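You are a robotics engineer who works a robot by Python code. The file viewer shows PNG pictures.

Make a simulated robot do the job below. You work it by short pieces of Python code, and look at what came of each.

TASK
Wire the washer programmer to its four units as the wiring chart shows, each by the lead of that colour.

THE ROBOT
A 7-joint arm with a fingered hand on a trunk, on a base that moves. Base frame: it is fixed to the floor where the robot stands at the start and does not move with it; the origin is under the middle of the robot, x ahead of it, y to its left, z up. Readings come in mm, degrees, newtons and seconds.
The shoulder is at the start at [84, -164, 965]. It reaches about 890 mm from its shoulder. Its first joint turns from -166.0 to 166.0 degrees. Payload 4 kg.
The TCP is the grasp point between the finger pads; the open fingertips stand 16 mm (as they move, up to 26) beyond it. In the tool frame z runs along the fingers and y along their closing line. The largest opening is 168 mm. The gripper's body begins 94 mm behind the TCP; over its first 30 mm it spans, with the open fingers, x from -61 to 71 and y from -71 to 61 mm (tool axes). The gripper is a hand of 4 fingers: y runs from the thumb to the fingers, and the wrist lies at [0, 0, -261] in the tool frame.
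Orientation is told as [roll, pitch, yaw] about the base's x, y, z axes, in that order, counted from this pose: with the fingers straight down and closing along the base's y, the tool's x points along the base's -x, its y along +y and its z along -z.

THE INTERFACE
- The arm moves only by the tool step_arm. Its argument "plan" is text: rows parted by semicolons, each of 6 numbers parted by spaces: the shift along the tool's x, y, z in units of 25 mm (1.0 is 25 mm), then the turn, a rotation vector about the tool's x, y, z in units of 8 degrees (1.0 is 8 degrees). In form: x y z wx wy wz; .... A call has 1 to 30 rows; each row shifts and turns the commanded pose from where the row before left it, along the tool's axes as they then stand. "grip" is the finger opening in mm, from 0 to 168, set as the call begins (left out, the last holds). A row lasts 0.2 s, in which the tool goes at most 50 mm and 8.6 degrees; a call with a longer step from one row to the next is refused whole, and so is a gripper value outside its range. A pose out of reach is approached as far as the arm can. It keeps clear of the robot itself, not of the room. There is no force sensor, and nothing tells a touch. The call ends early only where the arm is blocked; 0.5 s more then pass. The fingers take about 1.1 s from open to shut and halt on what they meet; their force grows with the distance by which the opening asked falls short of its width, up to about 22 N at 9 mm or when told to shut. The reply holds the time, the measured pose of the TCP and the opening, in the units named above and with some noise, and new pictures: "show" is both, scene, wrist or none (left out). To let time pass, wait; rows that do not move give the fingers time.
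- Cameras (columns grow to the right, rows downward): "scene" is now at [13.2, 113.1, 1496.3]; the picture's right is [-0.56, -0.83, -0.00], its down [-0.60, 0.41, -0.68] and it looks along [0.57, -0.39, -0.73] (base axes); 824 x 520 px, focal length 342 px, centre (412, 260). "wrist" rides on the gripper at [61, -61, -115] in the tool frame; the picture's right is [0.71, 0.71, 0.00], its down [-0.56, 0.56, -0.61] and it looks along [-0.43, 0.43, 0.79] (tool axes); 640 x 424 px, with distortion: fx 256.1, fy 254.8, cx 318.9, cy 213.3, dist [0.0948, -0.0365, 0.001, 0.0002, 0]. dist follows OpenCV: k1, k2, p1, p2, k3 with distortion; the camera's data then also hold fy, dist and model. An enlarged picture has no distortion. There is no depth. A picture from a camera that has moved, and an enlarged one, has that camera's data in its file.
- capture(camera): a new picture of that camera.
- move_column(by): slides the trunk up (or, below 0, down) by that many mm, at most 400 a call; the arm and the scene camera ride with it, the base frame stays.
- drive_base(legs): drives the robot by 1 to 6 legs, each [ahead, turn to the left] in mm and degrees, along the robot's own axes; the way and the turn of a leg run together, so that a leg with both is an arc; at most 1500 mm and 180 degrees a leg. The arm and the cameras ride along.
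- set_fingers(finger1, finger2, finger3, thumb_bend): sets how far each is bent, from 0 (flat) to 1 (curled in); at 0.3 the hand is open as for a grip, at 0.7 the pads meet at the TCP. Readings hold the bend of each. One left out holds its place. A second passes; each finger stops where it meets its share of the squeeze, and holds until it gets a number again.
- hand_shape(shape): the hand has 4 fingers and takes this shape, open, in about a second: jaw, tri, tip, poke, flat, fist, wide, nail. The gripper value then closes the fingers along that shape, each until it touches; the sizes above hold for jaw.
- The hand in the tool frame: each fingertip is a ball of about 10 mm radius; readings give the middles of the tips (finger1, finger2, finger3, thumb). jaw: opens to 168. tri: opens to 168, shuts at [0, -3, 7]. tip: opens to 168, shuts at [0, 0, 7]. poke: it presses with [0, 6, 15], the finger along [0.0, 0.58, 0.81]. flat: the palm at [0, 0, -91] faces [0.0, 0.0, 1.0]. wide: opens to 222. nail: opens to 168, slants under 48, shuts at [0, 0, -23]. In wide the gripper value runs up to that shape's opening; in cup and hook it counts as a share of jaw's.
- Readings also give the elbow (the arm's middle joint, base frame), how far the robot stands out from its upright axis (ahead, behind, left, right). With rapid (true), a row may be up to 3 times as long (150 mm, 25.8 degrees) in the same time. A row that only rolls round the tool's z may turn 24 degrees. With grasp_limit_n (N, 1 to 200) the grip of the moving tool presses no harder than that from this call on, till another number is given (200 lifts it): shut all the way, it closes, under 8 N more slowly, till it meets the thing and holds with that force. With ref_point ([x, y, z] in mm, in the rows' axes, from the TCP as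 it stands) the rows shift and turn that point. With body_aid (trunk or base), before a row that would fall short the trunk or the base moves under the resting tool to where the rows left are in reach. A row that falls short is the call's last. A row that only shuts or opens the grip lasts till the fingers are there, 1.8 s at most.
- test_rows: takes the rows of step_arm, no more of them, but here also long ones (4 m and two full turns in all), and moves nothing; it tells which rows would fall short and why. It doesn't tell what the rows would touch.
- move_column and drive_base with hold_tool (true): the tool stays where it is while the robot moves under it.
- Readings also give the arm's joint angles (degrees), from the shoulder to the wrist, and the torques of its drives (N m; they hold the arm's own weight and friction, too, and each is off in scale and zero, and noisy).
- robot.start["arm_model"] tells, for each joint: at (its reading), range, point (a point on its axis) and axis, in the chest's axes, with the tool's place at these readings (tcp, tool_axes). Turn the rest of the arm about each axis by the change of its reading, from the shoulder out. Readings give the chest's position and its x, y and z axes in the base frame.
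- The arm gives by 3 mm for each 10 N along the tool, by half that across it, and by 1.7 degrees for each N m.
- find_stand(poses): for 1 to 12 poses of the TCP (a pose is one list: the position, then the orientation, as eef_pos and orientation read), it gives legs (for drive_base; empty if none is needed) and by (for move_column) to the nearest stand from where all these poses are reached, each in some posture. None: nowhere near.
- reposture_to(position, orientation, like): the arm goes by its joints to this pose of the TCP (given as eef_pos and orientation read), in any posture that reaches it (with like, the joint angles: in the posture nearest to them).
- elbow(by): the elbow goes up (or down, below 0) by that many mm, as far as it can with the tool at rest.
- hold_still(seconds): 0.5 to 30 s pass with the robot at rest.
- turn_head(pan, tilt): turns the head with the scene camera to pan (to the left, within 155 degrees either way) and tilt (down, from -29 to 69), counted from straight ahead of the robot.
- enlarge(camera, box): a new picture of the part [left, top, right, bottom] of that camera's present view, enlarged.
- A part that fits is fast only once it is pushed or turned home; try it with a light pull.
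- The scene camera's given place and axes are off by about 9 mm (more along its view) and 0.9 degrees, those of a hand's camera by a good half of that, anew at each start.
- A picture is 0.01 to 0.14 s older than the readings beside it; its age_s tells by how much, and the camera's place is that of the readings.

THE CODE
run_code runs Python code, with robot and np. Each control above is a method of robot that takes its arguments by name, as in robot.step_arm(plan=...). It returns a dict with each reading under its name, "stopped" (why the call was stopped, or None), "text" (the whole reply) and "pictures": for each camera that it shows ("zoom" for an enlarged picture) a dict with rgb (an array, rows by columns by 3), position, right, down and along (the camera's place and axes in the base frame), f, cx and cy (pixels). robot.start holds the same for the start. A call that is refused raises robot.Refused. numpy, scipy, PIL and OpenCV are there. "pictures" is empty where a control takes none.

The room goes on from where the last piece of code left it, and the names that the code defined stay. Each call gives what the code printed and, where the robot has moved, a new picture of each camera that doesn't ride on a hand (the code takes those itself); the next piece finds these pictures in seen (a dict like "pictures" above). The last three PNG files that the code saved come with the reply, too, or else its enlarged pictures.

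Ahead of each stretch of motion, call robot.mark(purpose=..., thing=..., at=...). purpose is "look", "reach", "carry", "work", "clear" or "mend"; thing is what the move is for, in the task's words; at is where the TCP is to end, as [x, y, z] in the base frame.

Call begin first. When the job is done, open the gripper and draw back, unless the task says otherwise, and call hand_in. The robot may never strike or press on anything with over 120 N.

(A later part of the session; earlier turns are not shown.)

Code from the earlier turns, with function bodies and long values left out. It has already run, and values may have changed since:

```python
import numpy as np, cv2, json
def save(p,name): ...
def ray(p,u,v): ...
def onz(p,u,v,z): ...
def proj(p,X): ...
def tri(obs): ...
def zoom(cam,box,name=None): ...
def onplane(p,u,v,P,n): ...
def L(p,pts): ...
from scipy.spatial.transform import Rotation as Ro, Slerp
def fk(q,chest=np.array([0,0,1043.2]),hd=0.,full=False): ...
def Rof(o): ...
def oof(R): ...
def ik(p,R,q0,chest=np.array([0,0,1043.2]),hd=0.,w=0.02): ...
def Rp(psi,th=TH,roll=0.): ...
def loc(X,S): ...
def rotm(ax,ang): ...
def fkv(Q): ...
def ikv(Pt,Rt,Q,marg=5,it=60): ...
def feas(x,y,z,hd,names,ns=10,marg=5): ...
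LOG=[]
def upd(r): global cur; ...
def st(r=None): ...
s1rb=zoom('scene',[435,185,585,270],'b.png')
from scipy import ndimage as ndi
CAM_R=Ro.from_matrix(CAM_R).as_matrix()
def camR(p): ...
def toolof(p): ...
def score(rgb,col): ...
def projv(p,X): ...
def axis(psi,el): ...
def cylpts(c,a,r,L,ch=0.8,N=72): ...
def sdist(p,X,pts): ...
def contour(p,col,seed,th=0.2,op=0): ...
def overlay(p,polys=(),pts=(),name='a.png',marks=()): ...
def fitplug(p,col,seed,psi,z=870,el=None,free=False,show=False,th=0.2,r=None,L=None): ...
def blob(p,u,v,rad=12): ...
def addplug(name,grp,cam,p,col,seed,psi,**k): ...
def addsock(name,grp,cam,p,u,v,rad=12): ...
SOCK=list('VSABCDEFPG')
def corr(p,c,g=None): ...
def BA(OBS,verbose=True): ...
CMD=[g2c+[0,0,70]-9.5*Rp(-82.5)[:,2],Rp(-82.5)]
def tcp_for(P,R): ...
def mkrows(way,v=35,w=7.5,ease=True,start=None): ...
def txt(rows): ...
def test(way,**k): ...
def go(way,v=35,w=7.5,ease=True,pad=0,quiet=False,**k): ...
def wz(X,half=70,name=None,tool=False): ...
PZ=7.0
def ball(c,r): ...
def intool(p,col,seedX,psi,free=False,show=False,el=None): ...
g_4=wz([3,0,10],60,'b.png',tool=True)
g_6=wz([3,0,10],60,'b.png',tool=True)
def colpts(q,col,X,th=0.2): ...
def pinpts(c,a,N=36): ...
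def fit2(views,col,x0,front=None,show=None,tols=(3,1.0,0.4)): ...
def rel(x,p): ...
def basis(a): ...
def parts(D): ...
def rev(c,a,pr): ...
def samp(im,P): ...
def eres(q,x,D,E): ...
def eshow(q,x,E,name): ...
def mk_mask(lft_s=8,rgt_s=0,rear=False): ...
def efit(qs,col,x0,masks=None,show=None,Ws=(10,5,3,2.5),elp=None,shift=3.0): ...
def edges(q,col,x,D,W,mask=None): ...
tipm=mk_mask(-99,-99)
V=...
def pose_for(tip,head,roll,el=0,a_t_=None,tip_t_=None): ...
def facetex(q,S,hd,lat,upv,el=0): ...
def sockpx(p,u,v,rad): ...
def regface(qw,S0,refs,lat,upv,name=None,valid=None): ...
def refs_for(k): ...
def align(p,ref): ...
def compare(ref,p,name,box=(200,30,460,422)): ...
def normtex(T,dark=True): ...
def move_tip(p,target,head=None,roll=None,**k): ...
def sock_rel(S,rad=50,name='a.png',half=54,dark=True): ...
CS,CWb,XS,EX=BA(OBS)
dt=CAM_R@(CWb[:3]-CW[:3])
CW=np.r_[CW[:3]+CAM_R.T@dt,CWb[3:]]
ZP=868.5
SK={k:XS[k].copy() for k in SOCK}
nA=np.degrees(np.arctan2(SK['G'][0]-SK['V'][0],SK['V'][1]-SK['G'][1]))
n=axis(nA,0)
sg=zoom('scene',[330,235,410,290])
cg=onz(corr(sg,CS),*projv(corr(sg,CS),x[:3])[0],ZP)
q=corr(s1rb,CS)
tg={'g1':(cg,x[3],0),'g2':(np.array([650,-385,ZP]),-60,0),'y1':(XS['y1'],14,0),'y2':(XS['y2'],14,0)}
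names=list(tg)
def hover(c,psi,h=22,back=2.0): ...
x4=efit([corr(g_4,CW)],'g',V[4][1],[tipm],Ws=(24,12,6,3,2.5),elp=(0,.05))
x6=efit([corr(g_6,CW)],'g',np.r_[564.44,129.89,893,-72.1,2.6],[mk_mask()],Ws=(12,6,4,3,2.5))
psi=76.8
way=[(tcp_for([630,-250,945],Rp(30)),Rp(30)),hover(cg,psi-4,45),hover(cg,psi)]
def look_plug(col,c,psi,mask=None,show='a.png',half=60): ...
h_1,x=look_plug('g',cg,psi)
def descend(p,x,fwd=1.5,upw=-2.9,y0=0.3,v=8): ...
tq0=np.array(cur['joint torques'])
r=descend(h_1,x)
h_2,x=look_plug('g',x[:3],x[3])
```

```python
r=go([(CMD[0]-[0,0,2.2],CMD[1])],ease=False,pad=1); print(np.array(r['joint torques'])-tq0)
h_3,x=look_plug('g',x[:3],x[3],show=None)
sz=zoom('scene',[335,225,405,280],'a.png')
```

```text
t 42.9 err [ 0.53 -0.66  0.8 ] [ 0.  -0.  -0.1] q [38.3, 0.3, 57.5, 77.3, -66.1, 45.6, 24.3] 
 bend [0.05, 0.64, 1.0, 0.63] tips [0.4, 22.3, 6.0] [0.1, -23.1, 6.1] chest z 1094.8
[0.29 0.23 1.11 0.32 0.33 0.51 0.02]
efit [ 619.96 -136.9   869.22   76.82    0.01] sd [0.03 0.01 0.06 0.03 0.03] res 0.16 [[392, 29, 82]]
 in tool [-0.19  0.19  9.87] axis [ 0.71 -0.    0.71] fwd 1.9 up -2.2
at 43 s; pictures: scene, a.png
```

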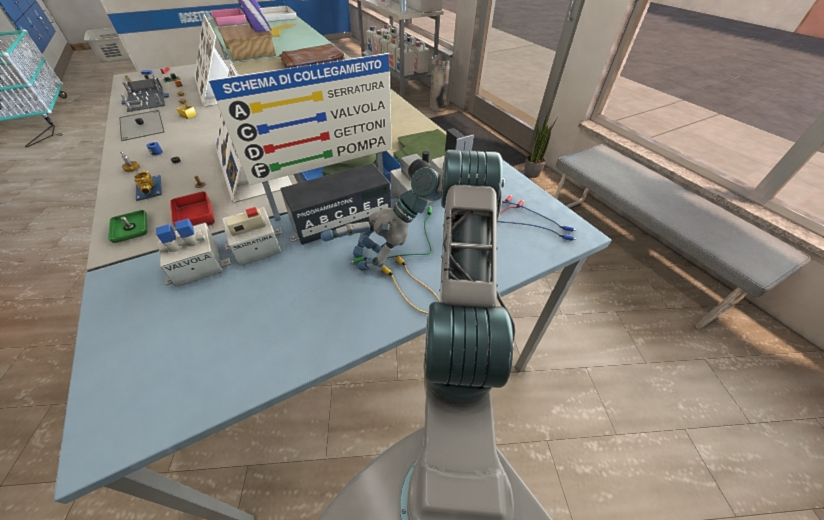

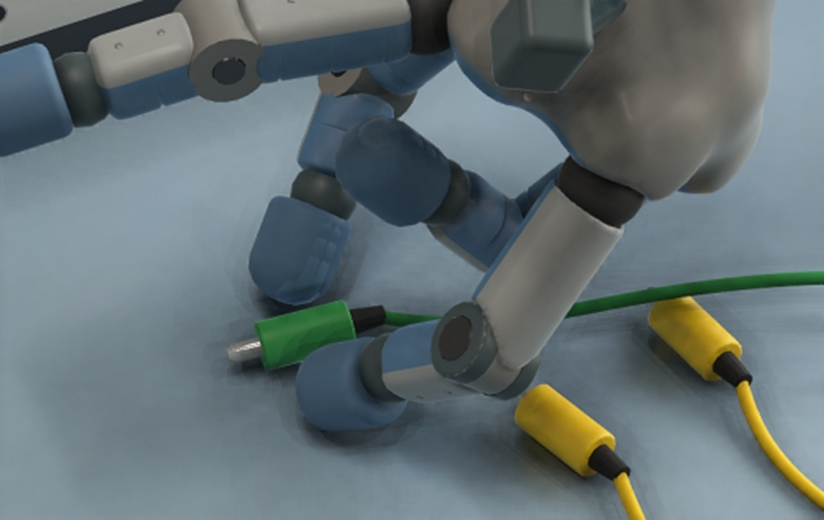

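```python
def fing(f2,th):
    r=upd(robot.set_fingers(finger2=f2,thumb_bend=th)); a,b=np.array(r['fingertips'][1]),np.array(r['fingertips'][3]); print('bend',r['bend'],a,b,'dist %.1f'%np.linalg.norm(a-b),'dq',np.array(r['joint torques'])-tq0,r['stopped']); return r
def held(col,c_t_,a_t_,show='a.png',mask=None,Ws=(8,4,3,2.5)):
    p=wz([1,0,12],60,tool=True); t,Rt=toolof(p); aw=Rt@a_t_
    x=efit([corr(p,CW)],col,np.r_[t+Rt@c_t_,np.degrees(np.arctan2(aw[1],aw[0])),np.degrees(np.arcsin(aw[2]))],[mask or mk_mask(9,2)],Ws=Ws,show=[show] if show else None); c,a=rel(x,p); return p,x,c,a
c_t,a_t=rel(x,h_3)
fing(0.675,0.675)
h_4,x,c_t,a_t=held('g',c_t,a_t)
sz=zoom('scene',[335,225,405,280],'b.png')
```

```text
in tool [-0.19  0.19  9.87] axis [ 0.71 -0.    0.71] fwd 1.9 up -2.2
bend [0.05, 0.67, 1.0, 0.67] [ 0.9 16.2  6.8] [  0.6 -16.    7.1] dist 32.2 dq [-0.37 -0.01  1.42 -0.03  0.84  0.04 -0.08] None
efit [ 609.72 -142.78  883.66   76.33   -1.17] sd [0.9  0.64 1.71 0.21 0.59] res 0.21 [[12, 26, 25]]
 in tool [ 4.72 -6.2  -3.8 ] axis [0.69 0.01 0.72] fwd -4.3 up 11.0
at 44 s; pictures: scene, a.png, b.png
```

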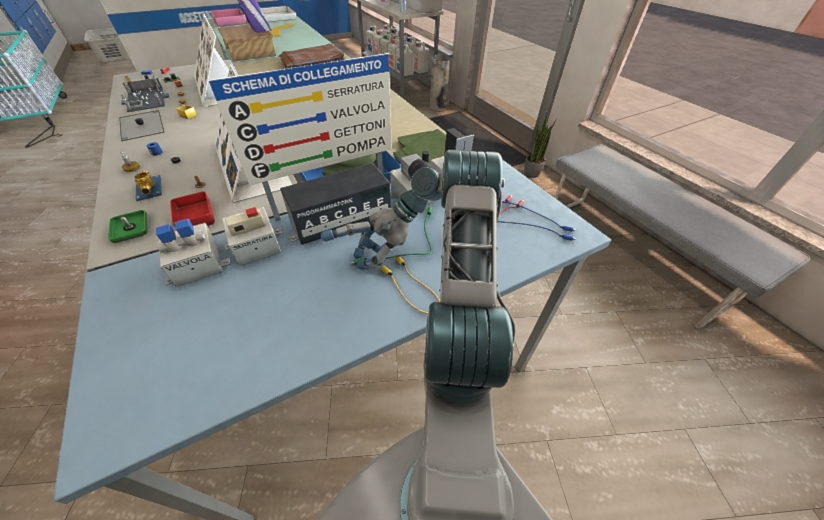

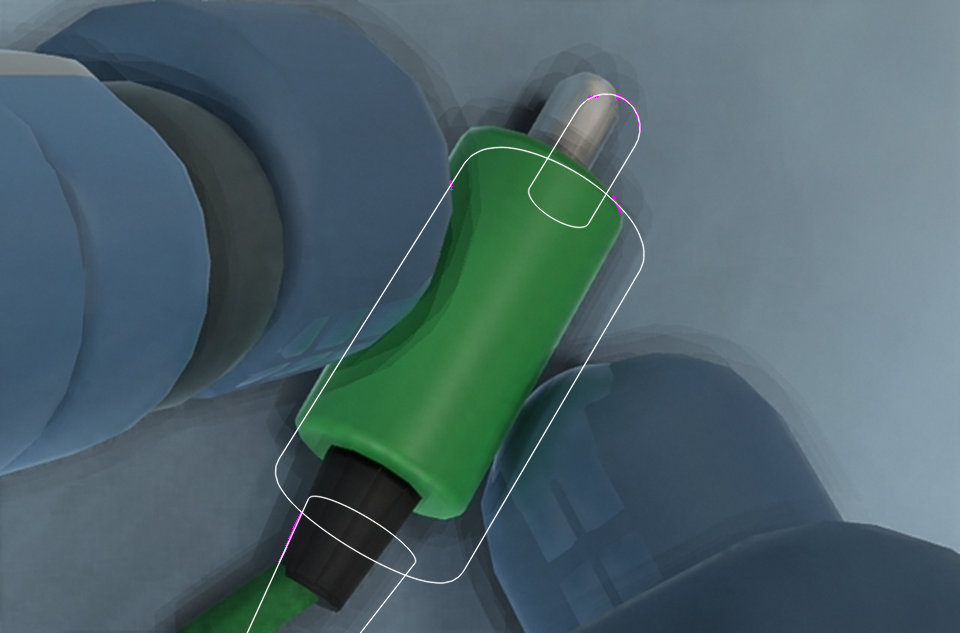

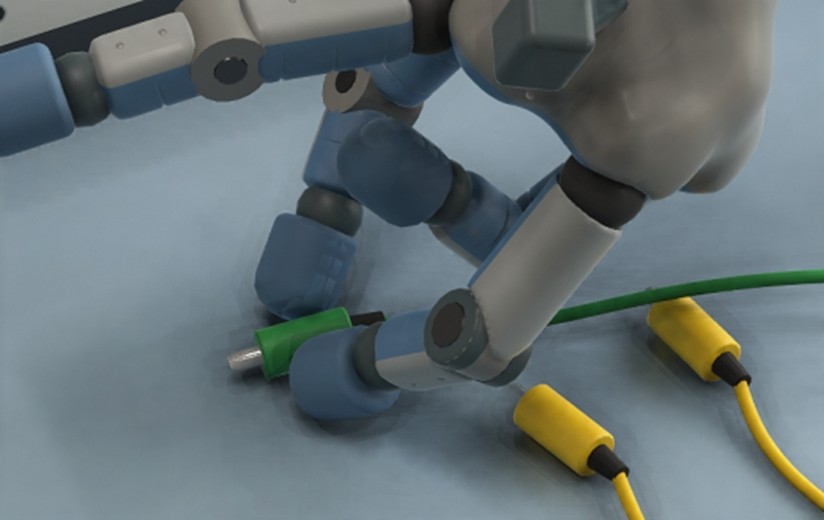

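```python
c_t,a_t=np.array([-0.2,-2.2,10]),np.array([.7071,0,.7071])
h_4,x,c_t,a_t=held('g',c_t,a_t,Ws=(16,8,4,3,2.5),show=None)
fing(0.70,0.68)
h_5,x,c_t,a_t=held('g',c_t,a_t,Ws=(16,8,4,3,2.5))
sz=zoom('scene',[335,225,405,280],'b.png')
```

```text
efit [ 617.65 -136.    867.11   79.31    2.08] sd [0.06 0.03 0.1  0.11 0.23] res 0.21 [[119, 32, 130]]
 in tool [-1.03  0.04 13.83] axis [ 0.73 -0.04  0.68] fwd 4.1 up -5.6
bend [0.05, 0.71, 1.0, 0.65] [0.3 7.1 5.4] [ -0.1 -20.    6.7] dist 27.1 dq [-0.18 -0.13  1.6  -0.05  0.56  0.2   0.03] None
efit [ 618.85 -133.2   866.13   74.93    2.3 ] sd [0.08 0.05 0.14 0.11 0.23] res 0.26 [[120, 33, 117]]
 in tool [-1.28  1.01 16.17] axis [0.73 0.03 0.68] fwd 5.6 up -7.4
at 46 s; pictures: scene, a.png, b.png
```

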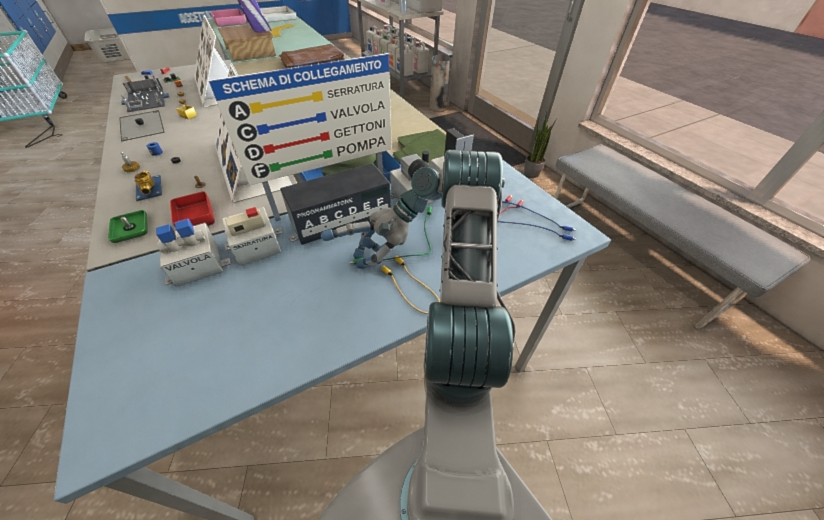

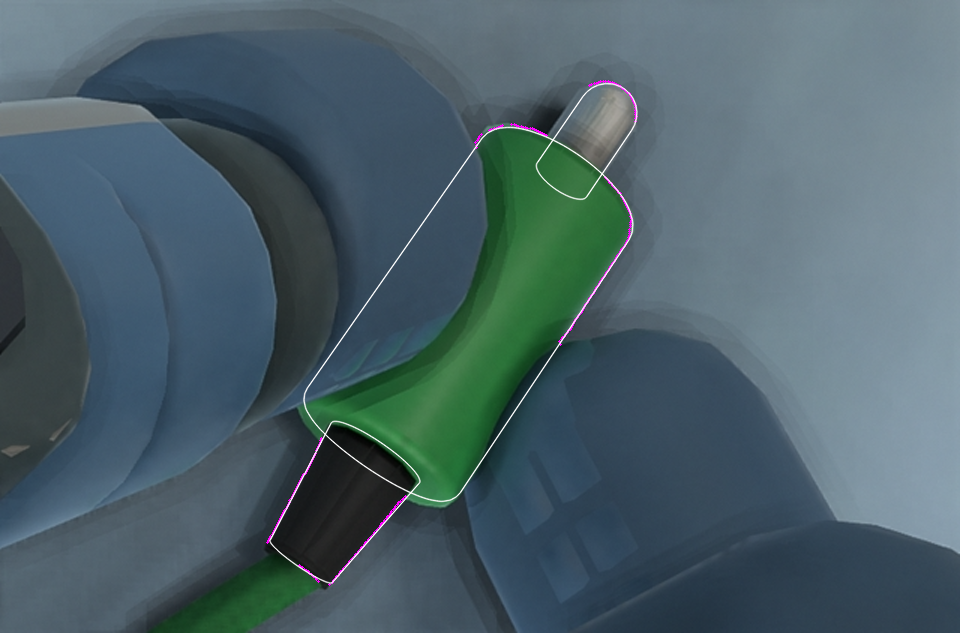

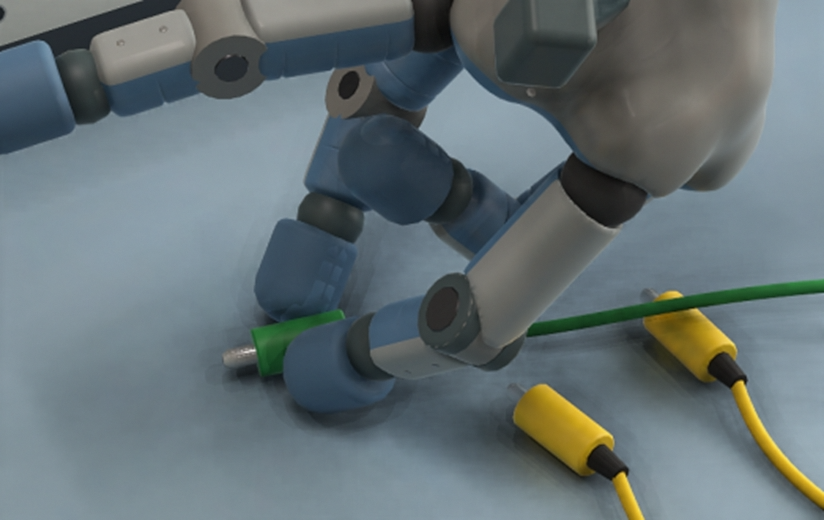

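```python
for i in range(2):
    r=upd(robot.hold_still(seconds=0.5)); print(r['clock'],r['bend'],r['fingertips'][1],r['fingertips'][3],np.array(r['eef_pos'])-CMD[0],np.array(r['joint torques'])-tq0)
    h_6,x,c_t,a_t=held('g',c_t,a_t,Ws=(12,8,4,3,2.5),show=None); print(toolof(h_6)[0]-CMD[0])
compare(h_5,h_6,'a.png',box=(160,30,460,422))
for h in (h_2,h_3,h_4,h_5,h_6): print(toolof(h)[0],oof(toolof(h)[1]))
sz=zoom('scene',[335,225,405,280],'b.png')
```

```text
46.6 [0.05, 0.71, 1.0, 0.65] [-0.4, 8.1, 6.8] [-0.4, -19.1, 6.2] [1.33 0.44 1.3 ] [-0.06 -0.03  1.66  0.62  0.4   0.83 -0.02]
efit [ 611.4  -136.91  872.52   91.77   32.21] sd [0.14 0.1  0.26 0.27 0.42] res 0.31 [[44, 58, 78]]
 in tool [ 0.89 -7.67  7.82] axis [ 0.95 -0.22  0.2 ] fwd 1.2 up 0.1
[ 0.68 -0.93  2.7 ]
47.3 [0.05, 0.68, 1.0, 0.69] [0.2, 12.6, 8.7] [-0.2, -12.8, 8.2] [-1.17  0.34  2.6 ] [-0.09  0.13  1.61  0.06  1.17 -0.11  0.  ]
efit [ 609.01 -138.9   877.75   99.09   36.55] sd [0.12 0.08 0.21 0.22 0.26] res 0.33 [[108, 58, 75]]
 in tool [ 2.67 -6.3   3.88] axis [ 0.95 -0.31  0.11] fwd -0.3 up 4.1
[-2.68 -1.11  3.88]
[ 616.96 -144.44  876.89] [  -0.14   45.06 -103.35]
[ 618.2  -143.53  876.32] [  -0.01   45.12 -103.31]
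[ 615.58 -144.82  877.61] [  -0.38   45.07 -103.51]
[ 615.51 -143.25  878.46] [  -0.35   45.1  -103.39]
[ 614.09 -144.85  878.58] [  -0.28   45.07 -103.35]
at 47 s; pictures: scene, a.png, b.png
```

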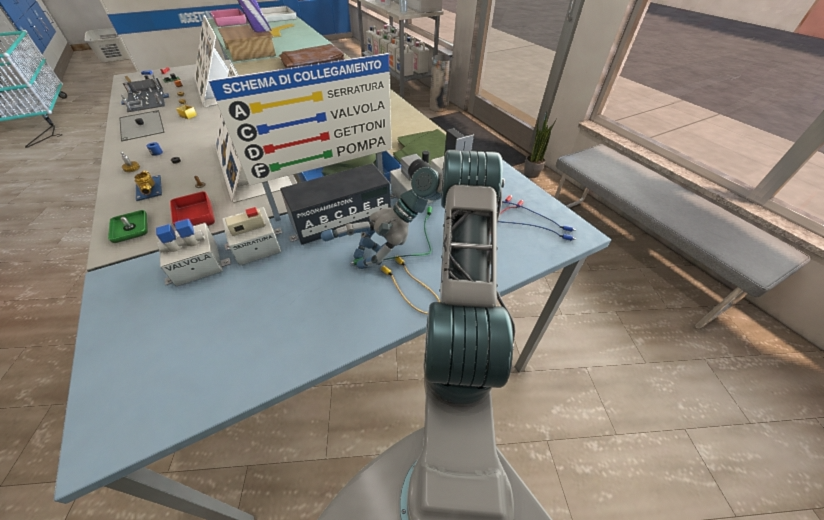

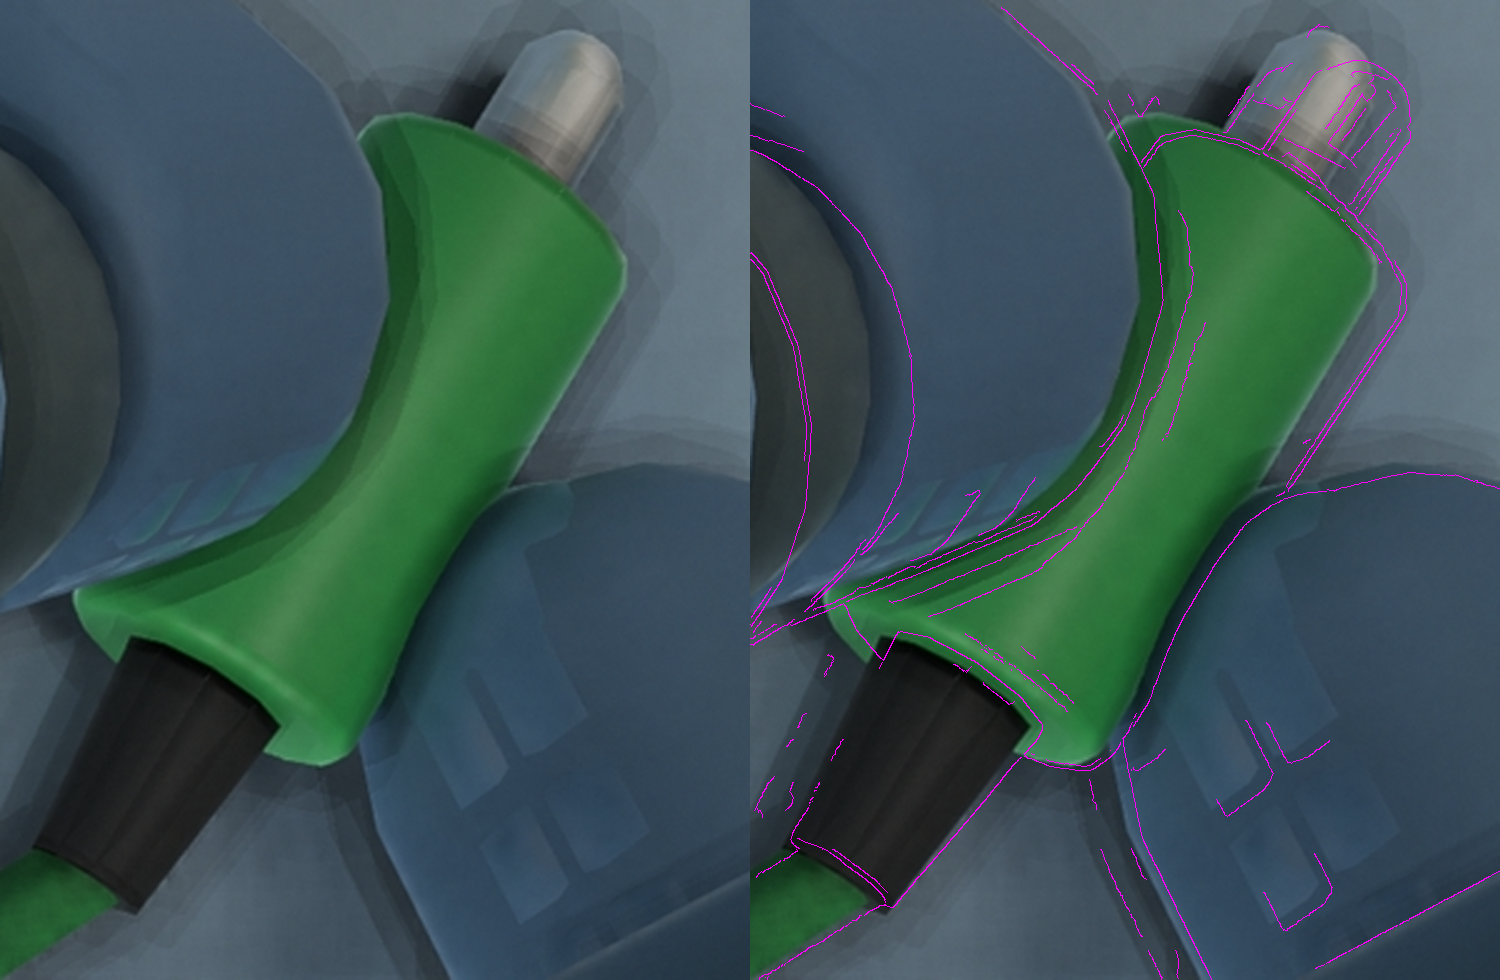

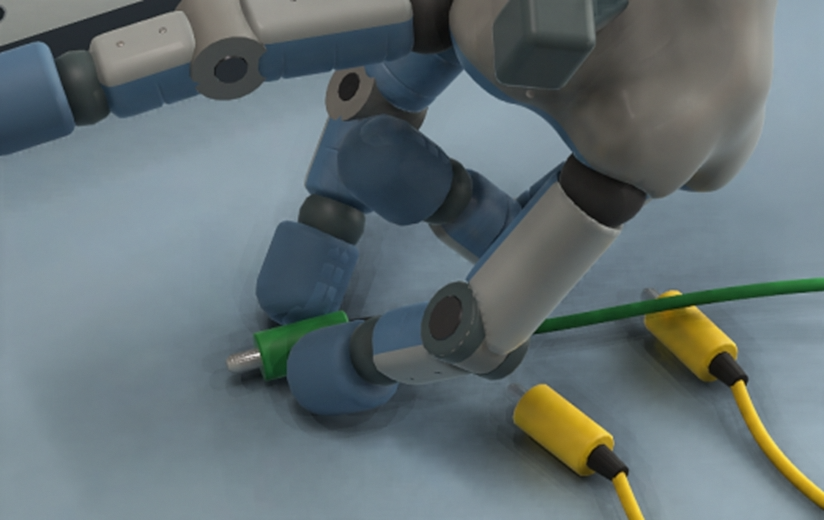

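```python
r=upd(robot.hold_still(seconds=0.5)); print(r['clock'],r['bend'],r['fingertips'][1],r['fingertips'][3],np.array(r['eef_pos'])-CMD[0],np.array(r['joint torques'])-tq0)
h_7=wz([1,0,12],60,'a.png',tool=True); sz=zoom('scene',[345,240,385,272],'b.png'); h_8=wz([1,0,12],60,tool=True)
print(np.abs(align(h_8,h_7).astype(float)-h_7['rgb']).mean(), toolof(h_7)[0],toolof(h_8)[0])
compare(h_6,h_7,'c.png',box=(160,30,460,422))
```

```text
47.8 [0.05, 0.68, 1.0, 0.67] [-0.2, 11.9, 7.3] [0.8, -13.0, 4.9] [-0.07  0.34  2.1 ] [-0.32  0.07  1.9   0.45  1.06  0.38  0.06]
2.297364978278041 [ 617.05 -145.88  878.75] [ 617.05 -145.88  878.75]
at 48 s; pictures: scene, a.png, b.png, c.png
```

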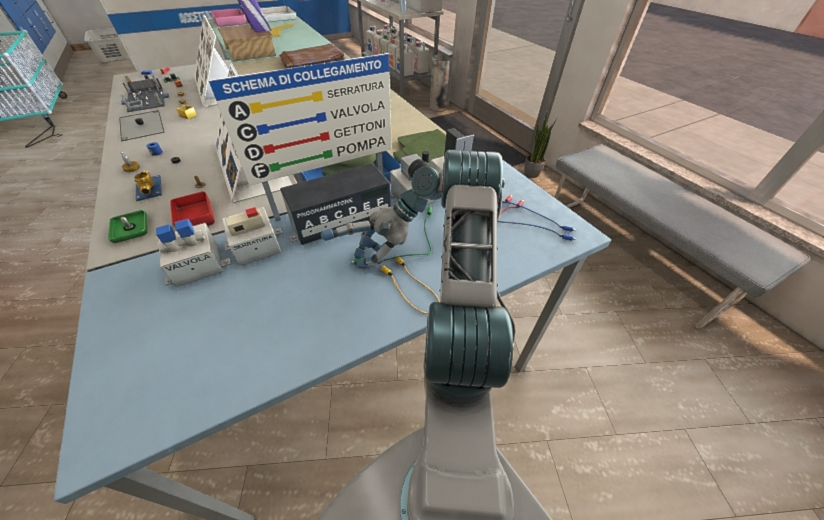

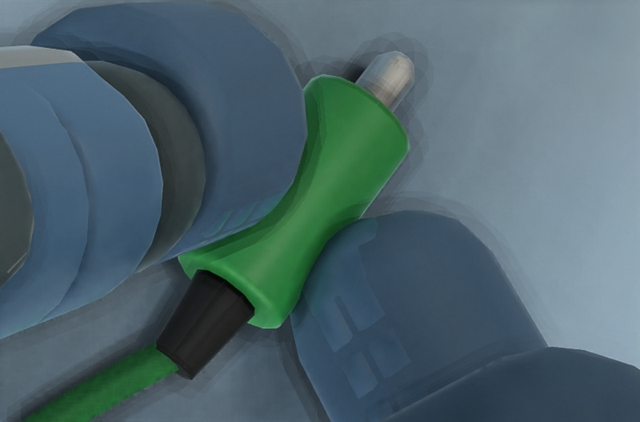

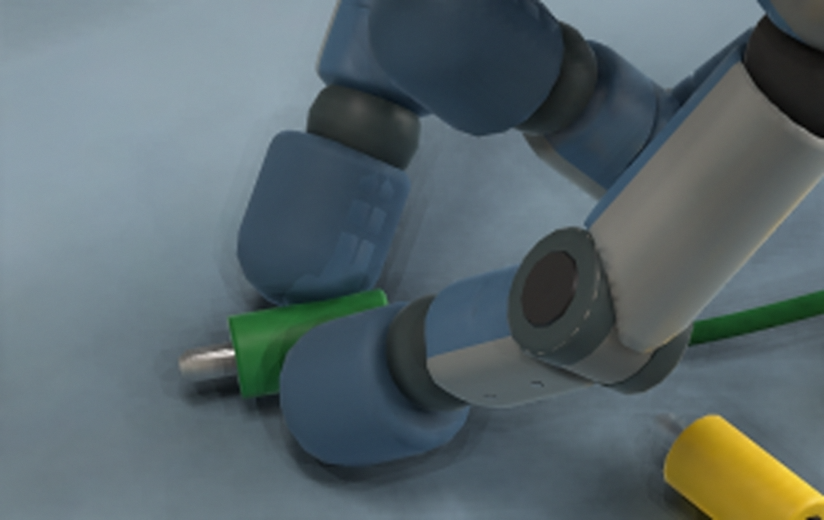

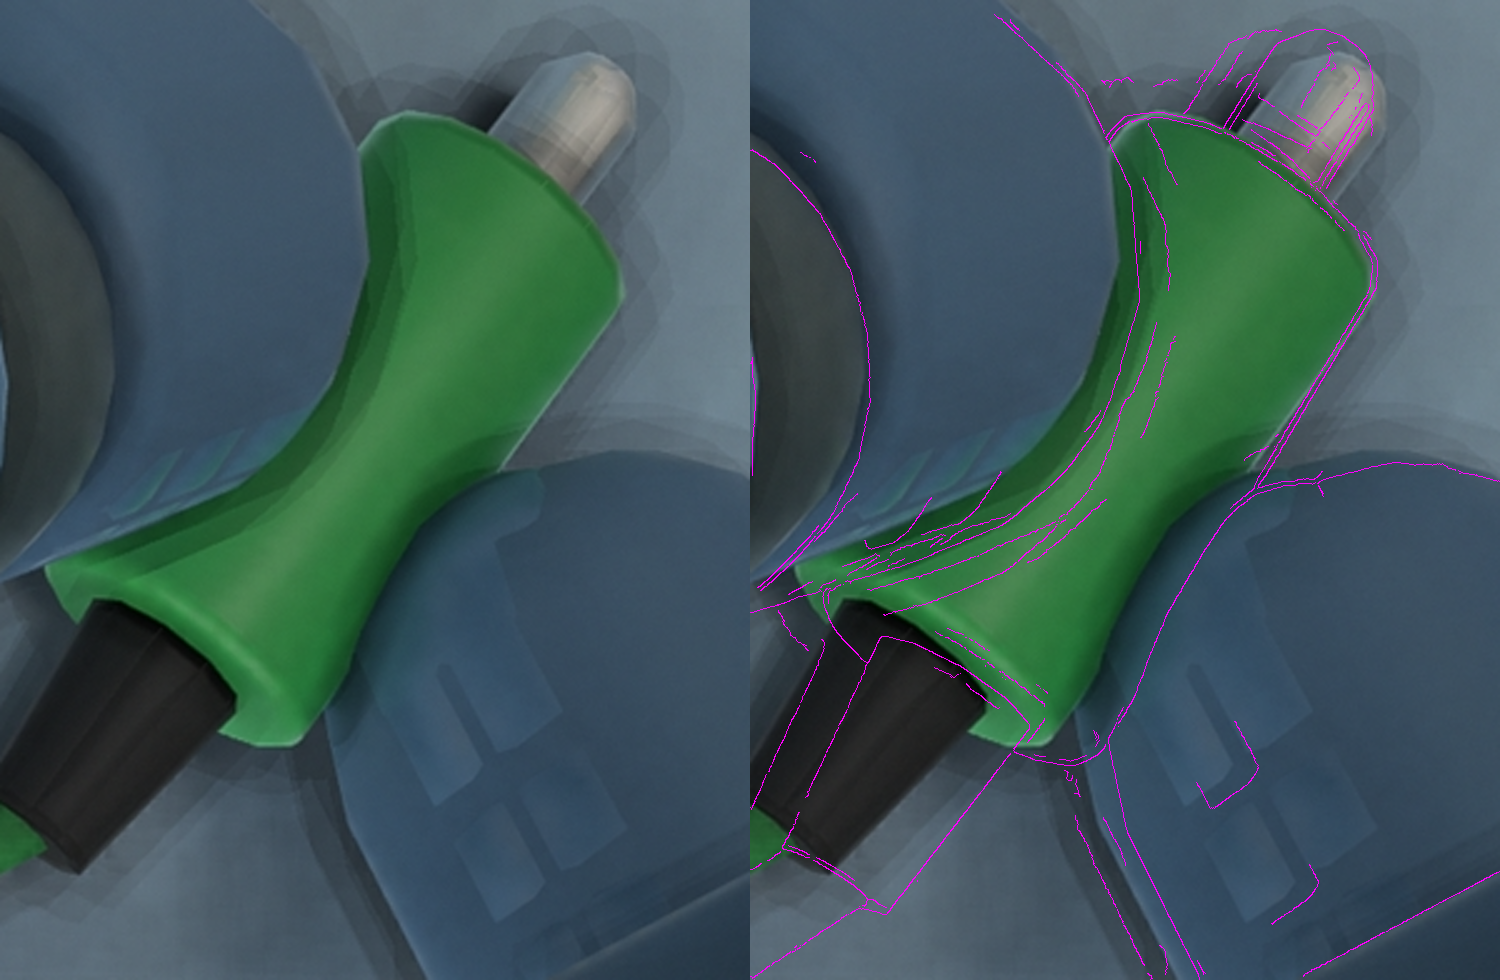

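```python
X,e=tri([(corr(sz,CS),181,367),(corr(h_7,CW),404,55)]); print(X,e)
x=efit([corr(h_7,CW),corr(sz,CS)],'g',np.r_[X-22.4*axis(70,0),70,0],[mk_mask(9,3),mk_mask(9,5)],Ws=(10,6,4,3,2.5),show=['a.png','b.png']); c_t,a_t=rel(x,h_7)
x=efit([corr(h_7,CW)],'g',x,[mk_mask(9,3)],Ws=(4,3,2.5)); rel(x,h_7)
for L in LOG[-9:]: print(L['clock'],L['bend'],L['fingertips'][1],L['fingertips'][3],L['joint torques'])
```

```text
[ 622.91 -115.58  870.4 ] [0.0, 0.0]
efit [ 617.94 -135.75  866.71   71.77    1.61    1.49   -1.26] sd [0.07 0.04 0.12 0.08 0.19] res 0.27 [[119, 33, 132], [80, 15, 1]]
 in tool [-1.43 -1.45 15.63] axis [0.72 0.09 0.69] fwd 5.1 up -7.1
efit [ 618.   -135.72  866.59   71.83    1.77] sd [0.07 0.04 0.14 0.1  0.24] res 0.25 [[119, 33, 132]]
 in tool [-1.48 -1.4  15.74] axis [0.72 0.08 0.68] fwd 5.1 up -7.2
37.2 [0.05, 0.64, 1.0, 0.65] [-0.2, 22.6, 7.2] [-0.6, -22.0, 6.3] [0.06, 0.88, -12.32, -5.74, -0.43, -1.13, -0.03]
40.6 [0.05, 0.64, 1.0, 0.65] [-0.2, 22.6, 7.2] [-0.6, -22.0, 6.3] [0.47, 0.55, -15.31, -3.94, -1.22, -0.68, -0.05]
42.0 [0.05, 0.64, 1.0, 0.65] [-0.2, 22.6, 7.2] [-0.6, -22.0, 6.3] [0.45, 0.71, -15.04, -3.93, -1.32, -0.55, -0.03]
42.9 [0.05, 0.64, 1.0, 0.63] [0.4, 22.3, 6.0] [0.1, -23.1, 6.1] [0.76, 0.78, -14.2, -3.62, -0.89, -0.17, -0.03]
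43.8 [0.05, 0.67, 1.0, 0.67] [0.9, 16.2, 6.8] [0.6, -16.0, 7.1] [0.1, 0.54, -13.89, -3.97, -0.38, -0.64, -0.13]
45.4 [0.05, 0.71, 1.0, 0.65] [0.3, 7.1, 5.4] [-0.1, -20.0, 6.7] [0.29, 0.42, -13.71, -3.99, -0.66, -0.48, -0.02]
46.6 [0.05, 0.71, 1.0, 0.65] [-0.4, 8.1, 6.8] [-0.4, -19.1, 6.2] [0.41, 0.52, -13.65, -3.32, -0.82, 0.15, -0.07]
47.3 [0.05, 0.68, 1.0, 0.69] [0.2, 12.6, 8.7] [-0.2, -12.8, 8.2] [0.38, 0.68, -13.7, -3.88, -0.05, -0.79, -0.05]
47.8 [0.05, 0.68, 1.0, 0.67] [-0.2, 11.9, 7.3] [0.8, -13.0, 4.9] [0.15, 0.62, -13.41, -3.49, -0.16, -0.3, 0.01]
at 48 s; pictures: a.png, b.png
```

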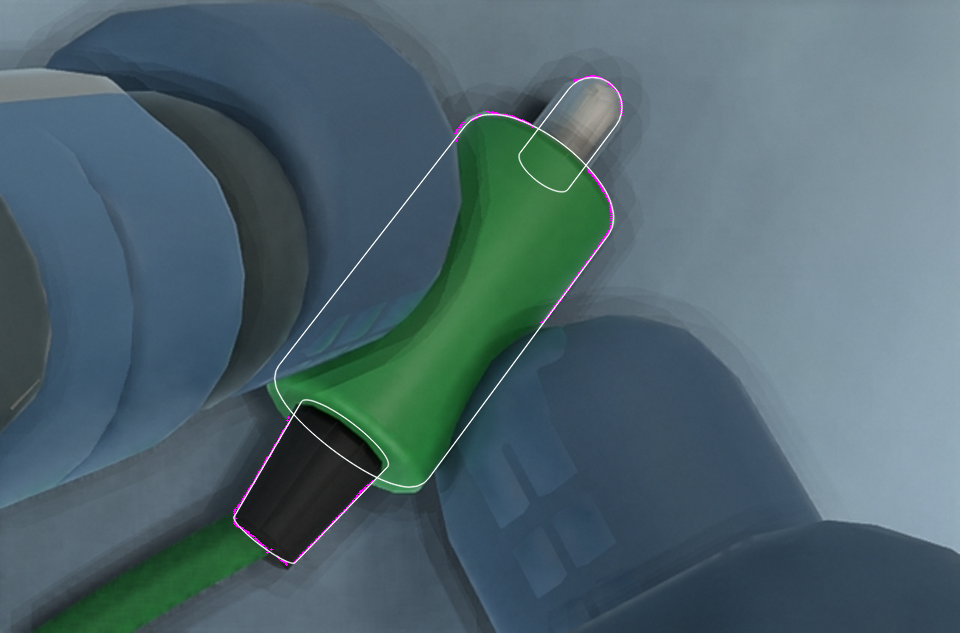

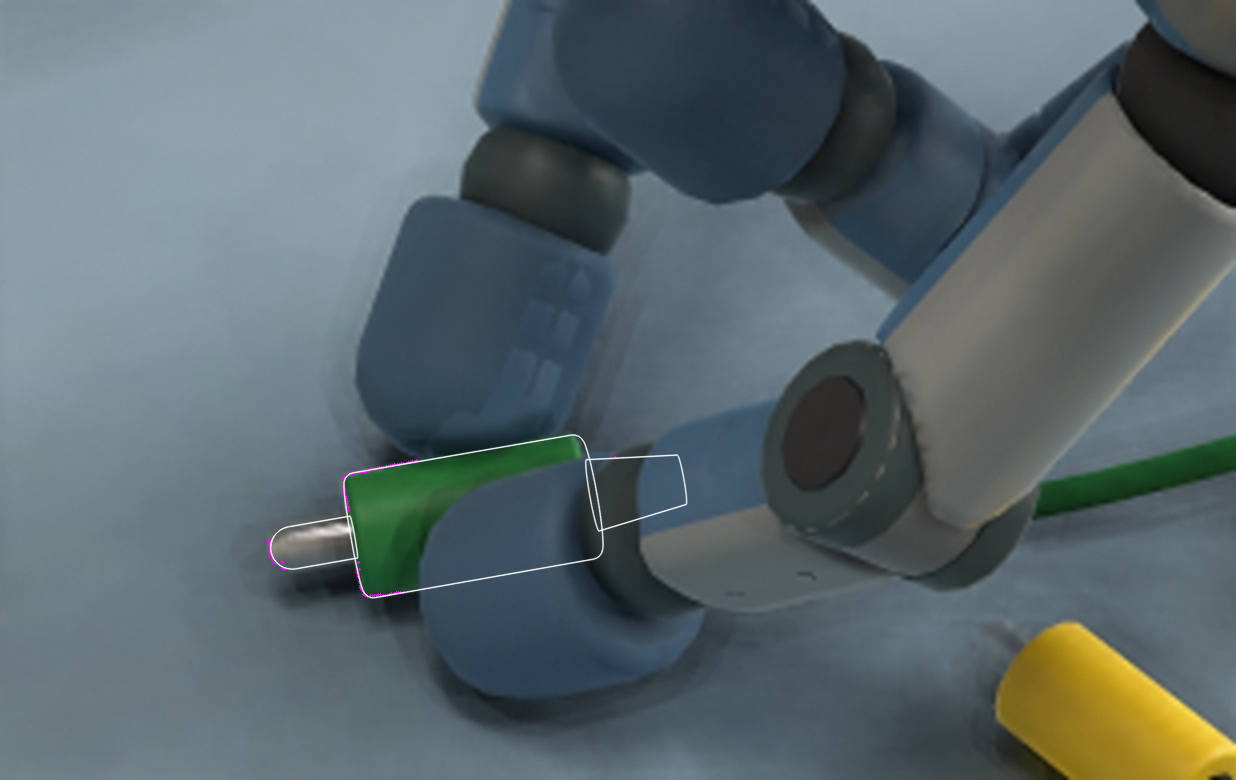

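```python
robot.mark(purpose='mend',thing='green plug: pinch again with less force',at=[float(v) for v in CMD[0]])
fing(0.65,0.65)
r=go([(CMD[0]+[0,0,1.0],CMD[1])],ease=False,grasp_limit_n=4); print(r['shape'],np.array(r['joint torques'])-tq0)
h_9,x=look_plug('g',np.array([618,-136,ZP]),73); c_t,a_t=rel(x,h_9); print(toolof(h_9)[0])
```

```text
bend [0.05, 0.65, 1.0, 0.67] [-0.7 20.2  5.8] [ -0.1 -22.7  10.9] dist 43.2 dq [-1.14  0.02  2.81 -0.55  1.74 -0.2  -0.1 ] None
t 50.3 err [-0.57  0.14  1.7 ] [ 0.18  0.32 -0.15] q [38.2, 0.4, 57.5, 76.9, -66.6, 46.0, 25.2] 
 bend [0.05, 0.65, 1.0, 0.65] tips [-0.7, 20.2, 5.8] [0.5, -23.9, 9.0] chest z 1095.0
fingers [-0.13 -0.38  0.82  0.38  0.35  0.28 -0.05]
efit [ 617.9  -135.39  870.55   75.63    0.  ] sd [0.03 0.02 0.07 0.03 0.03] res 0.21 [[384, 29, 83]]
 in tool [-0.86 -1.8  11.34] axis [0.71 0.02 0.71] fwd 2.5 up -3.7
 in tool [-0.86 -1.8  11.34] axis [0.71 0.02 0.71] fwd 2.5 up -3.7
[ 617.98 -143.05  879.15]
at 50 s; pictures: scene, a.png
```

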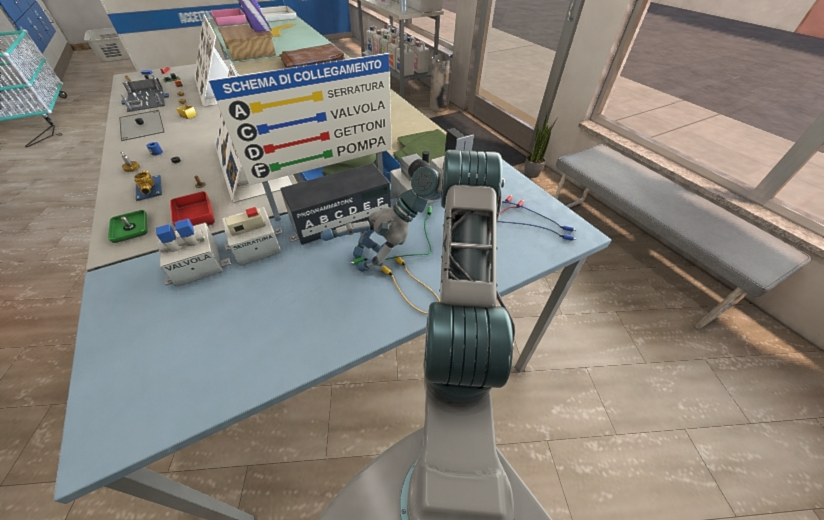

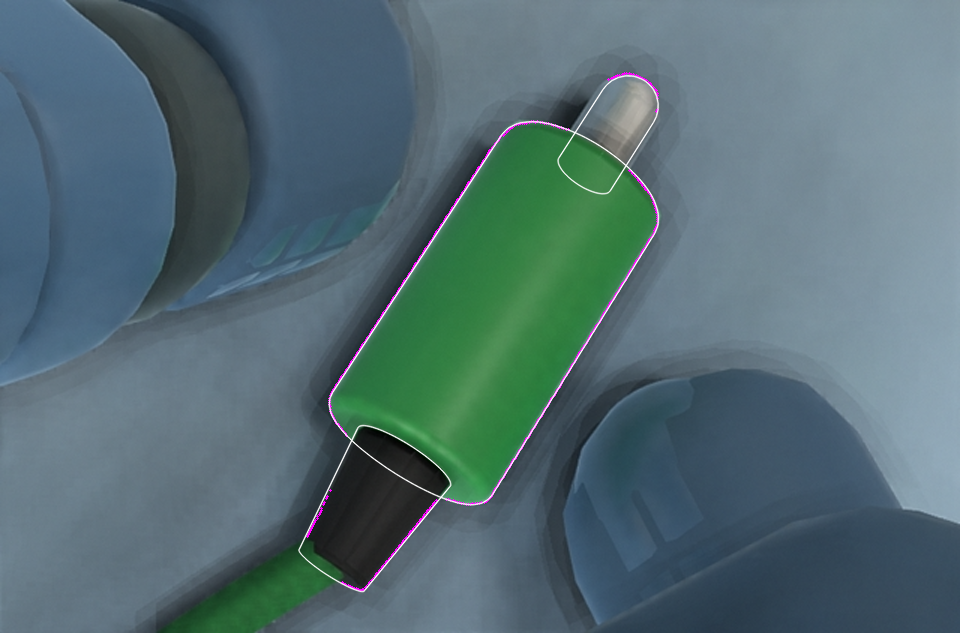

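```python
fing(0.74,0.74)
r=upd(robot.hold_still(seconds=0.5)); print(r['clock'],r['bend'],r['fingertips'][1],r['fingertips'][3],np.array(r['eef_pos'])-CMD[0],np.array(r['joint torques'])-tq0)
h_10=wz([1,0,12],60,'a.png',tool=True); sz=zoom('scene',[345,240,385,272],'b.png'); print(toolof(h_10)[0])
```

```text
bend [0.05, 0.67, 1.0, 0.65] [ 1.  14.5  6. ] [  0.  -23.3   8.3] dist 37.9 dq [-0.16 -0.07  1.   -0.04  0.25  0.17 -0.02] None
51.8 [0.05, 0.69, 1.0, 0.65] [0.2, 13.6, 4.7] [0.0, -23.3, 8.3] [-0.57  0.04  1.5 ] [-0.17 -0.12  0.83 -0.05  0.31  0.19  0.  ]
[ 617.97 -143.1   879.02]
at 52 s; pictures: scene, a.png, b.png
```

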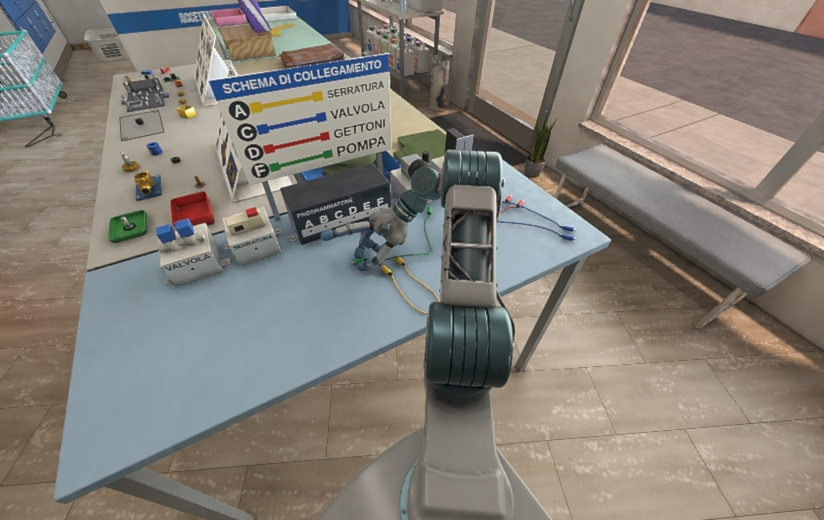

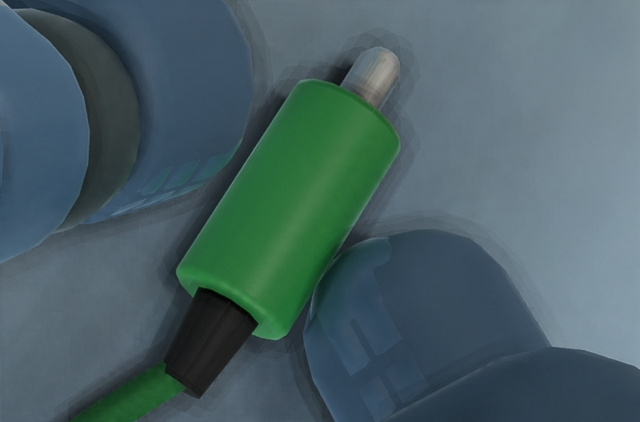

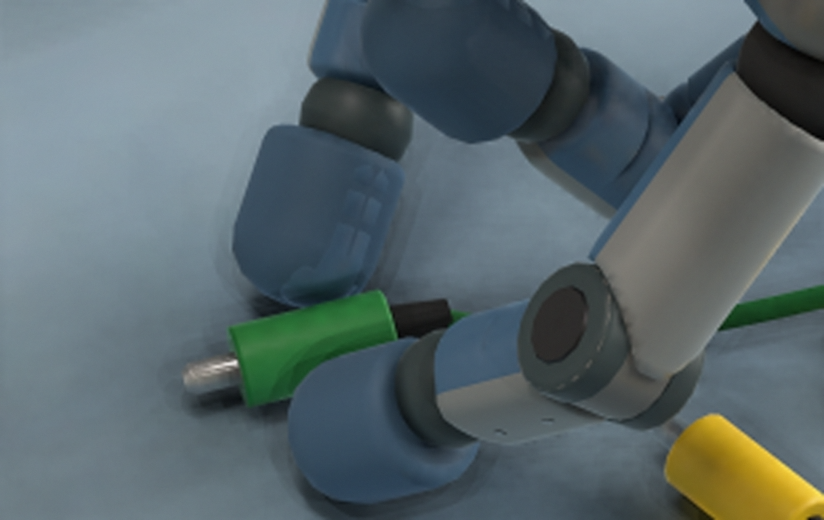

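```python
fing(0.66,0.66)
r=go([(CMD[0]+[0,0,3.0]-3.0*CMD[1][:,1]*0.9,CMD[1])],ease=False,pad=3); print(np.array(r['joint torques'])-tq0)
h_11,x=look_plug('g',np.array([618,-136,ZP]),75,mask=mk_mask(6,-99)); print(toolof(h_11)[0])
```

```text
bend [0.05, 0.66, 1.0, 0.66] [ 0.6 16.4  6.3] [  0.  -17.4   6.7] dist 33.8 dq [ 0.09  0.13  0.23  0.12 -0.14  0.18  0.03] None
t 54.1 err [-0.24  1.43  0.5 ] [-0.06  0.16 -0.16] q [38.5, 0.3, 56.5, 78.6, -65.8, 45.6, 24.0] 
 bend [0.05, 0.66, 1.0, 0.66] tips [-0.4, 18.1, 6.4] [0.0, -17.4, 6.7] chest z 1095.1
[-0.11 -0.04  0.8  -0.16 -0.23  0.2  -0.01]
efit [ 616.57 -136.47  869.26   77.06    1.06] sd [0.06 0.03 0.1  0.11 0.21] res 0.29 [[252, 31, 110]]
 in tool [-1.81  0.71 12.81] axis [ 0.72 -0.01  0.69] fwd 2.8 up -5.4
[ 614.09 -143.86  879.6 ]
at 54 s; pictures: scene, a.png
```

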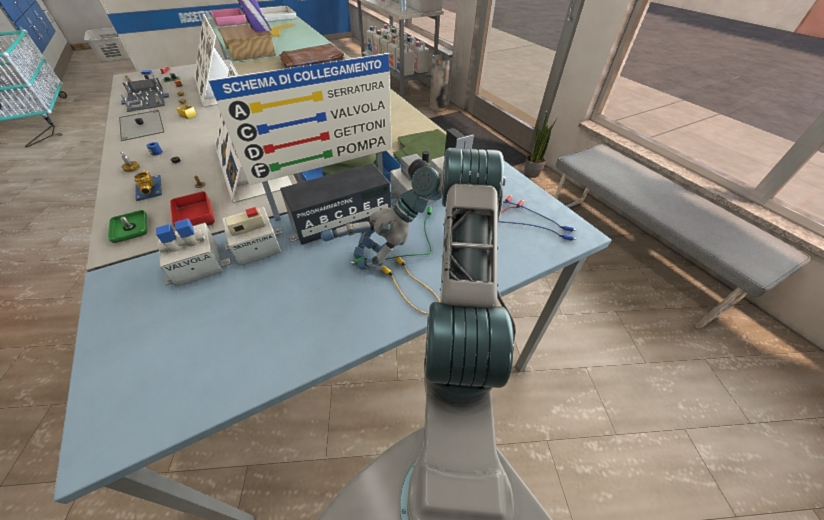

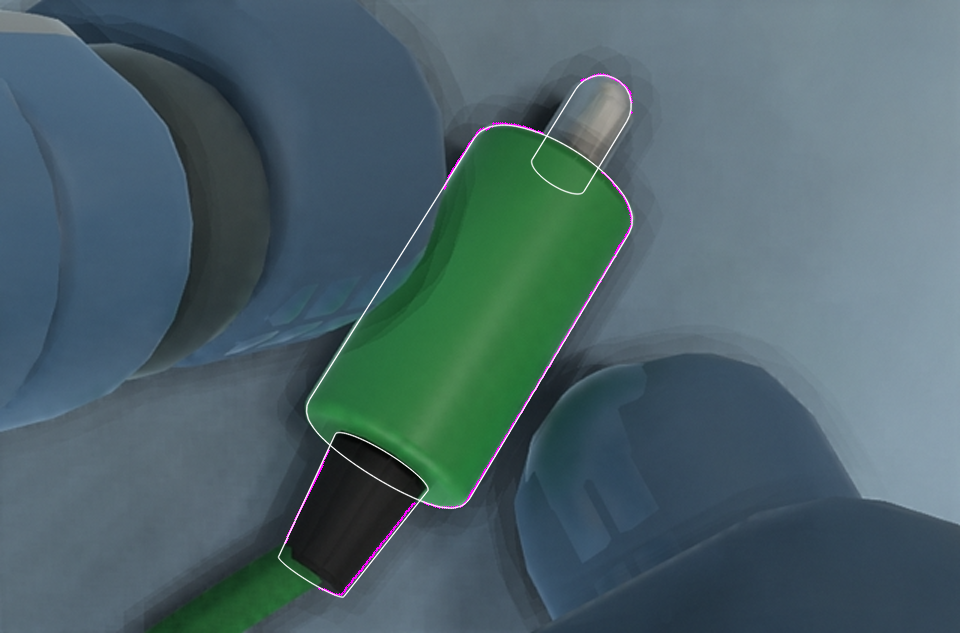

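```python
r=go([(CMD[0]-[0,0,2.2]+0.7*axis(77,0),CMD[1])],ease=False,pad=1); print(np.array(r['joint torques'])-tq0)
h_12,x=look_plug('g',x[:3],77,mask=mk_mask(6,-99),show=None); print(toolof(h_12)[0]); c_t,a_t=rel(x,h_12)
fing(0.74,0.74)
r=upd(robot.hold_still(seconds=0.5)); print(r['clock'],r['bend'],r['fingertips'][1],r['fingertips'][3],np.array(r['eef_pos'])-CMD[0],np.array(r['joint torques'])-tq0)
h_13,x,c_t,a_t=held('g',c_t,a_t,Ws=(12,8,4,3,2.5),mask=mk_mask(8,-99)); print(toolof(h_13)[0]); save(h_13,'b.png')
```

```text
t 54.6 err [ 0.7  -0.35 -0.4 ] [-0.05  0.23 -0.09] q [38.4, 0.2, 56.8, 78.5, -65.6, 45.5, 23.8] 
 bend [0.05, 0.66, 1.0, 0.66] tips [-0.4, 18.1, 6.4] [0.0, -17.4, 6.7] chest z 1095.1
[-0.32 -0.15  0.03 -0.07 -0.14  0.15  0.  ]
efit [ 616.86 -136.88  869.34   76.43    0.01] sd [0.04 0.02 0.07 0.05 0.04] res 0.25 [[260, 27, 110]]
 in tool [-0.66  0.43 11.2 ] axis [0.71 0.   0.71] fwd 2.5 up -3.4
[ 614.74 -144.02  877.74]
 in tool [-0.66  0.43 11.2 ] axis [0.71 0.   0.71] fwd 2.5 up -3.4
bend [0.05, 0.68, 1.0, 0.69] [-0.6 15.4  6.9] [ -0.3 -14.5   6.9] dist 29.9 dq [-0.03  0.24  0.46 -0.16 -0.13  0.29  0.07] None
56.4 [0.05, 0.68, 1.0, 0.69] [-0.6, 15.4, 6.9] [0.2, -14.0, 8.1] [ 0.1  -0.05  0.7 ] [-0.21 -0.23  0.59 -0.07 -0.03  0.2   0.03]
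efit [ 617.69 -135.06  867.92   75.37    1.35] sd [0.06 0.03 0.12 0.11 0.23] res 0.36 [[172, 32, 132]]
 in tool [-1.71  0.77 13.57] axis [0.72 0.02 0.69] fwd 3.4 up -5.9
[ 615.05 -143.05  878.73]
at 56 s; pictures: scene, a.png, b.png
```

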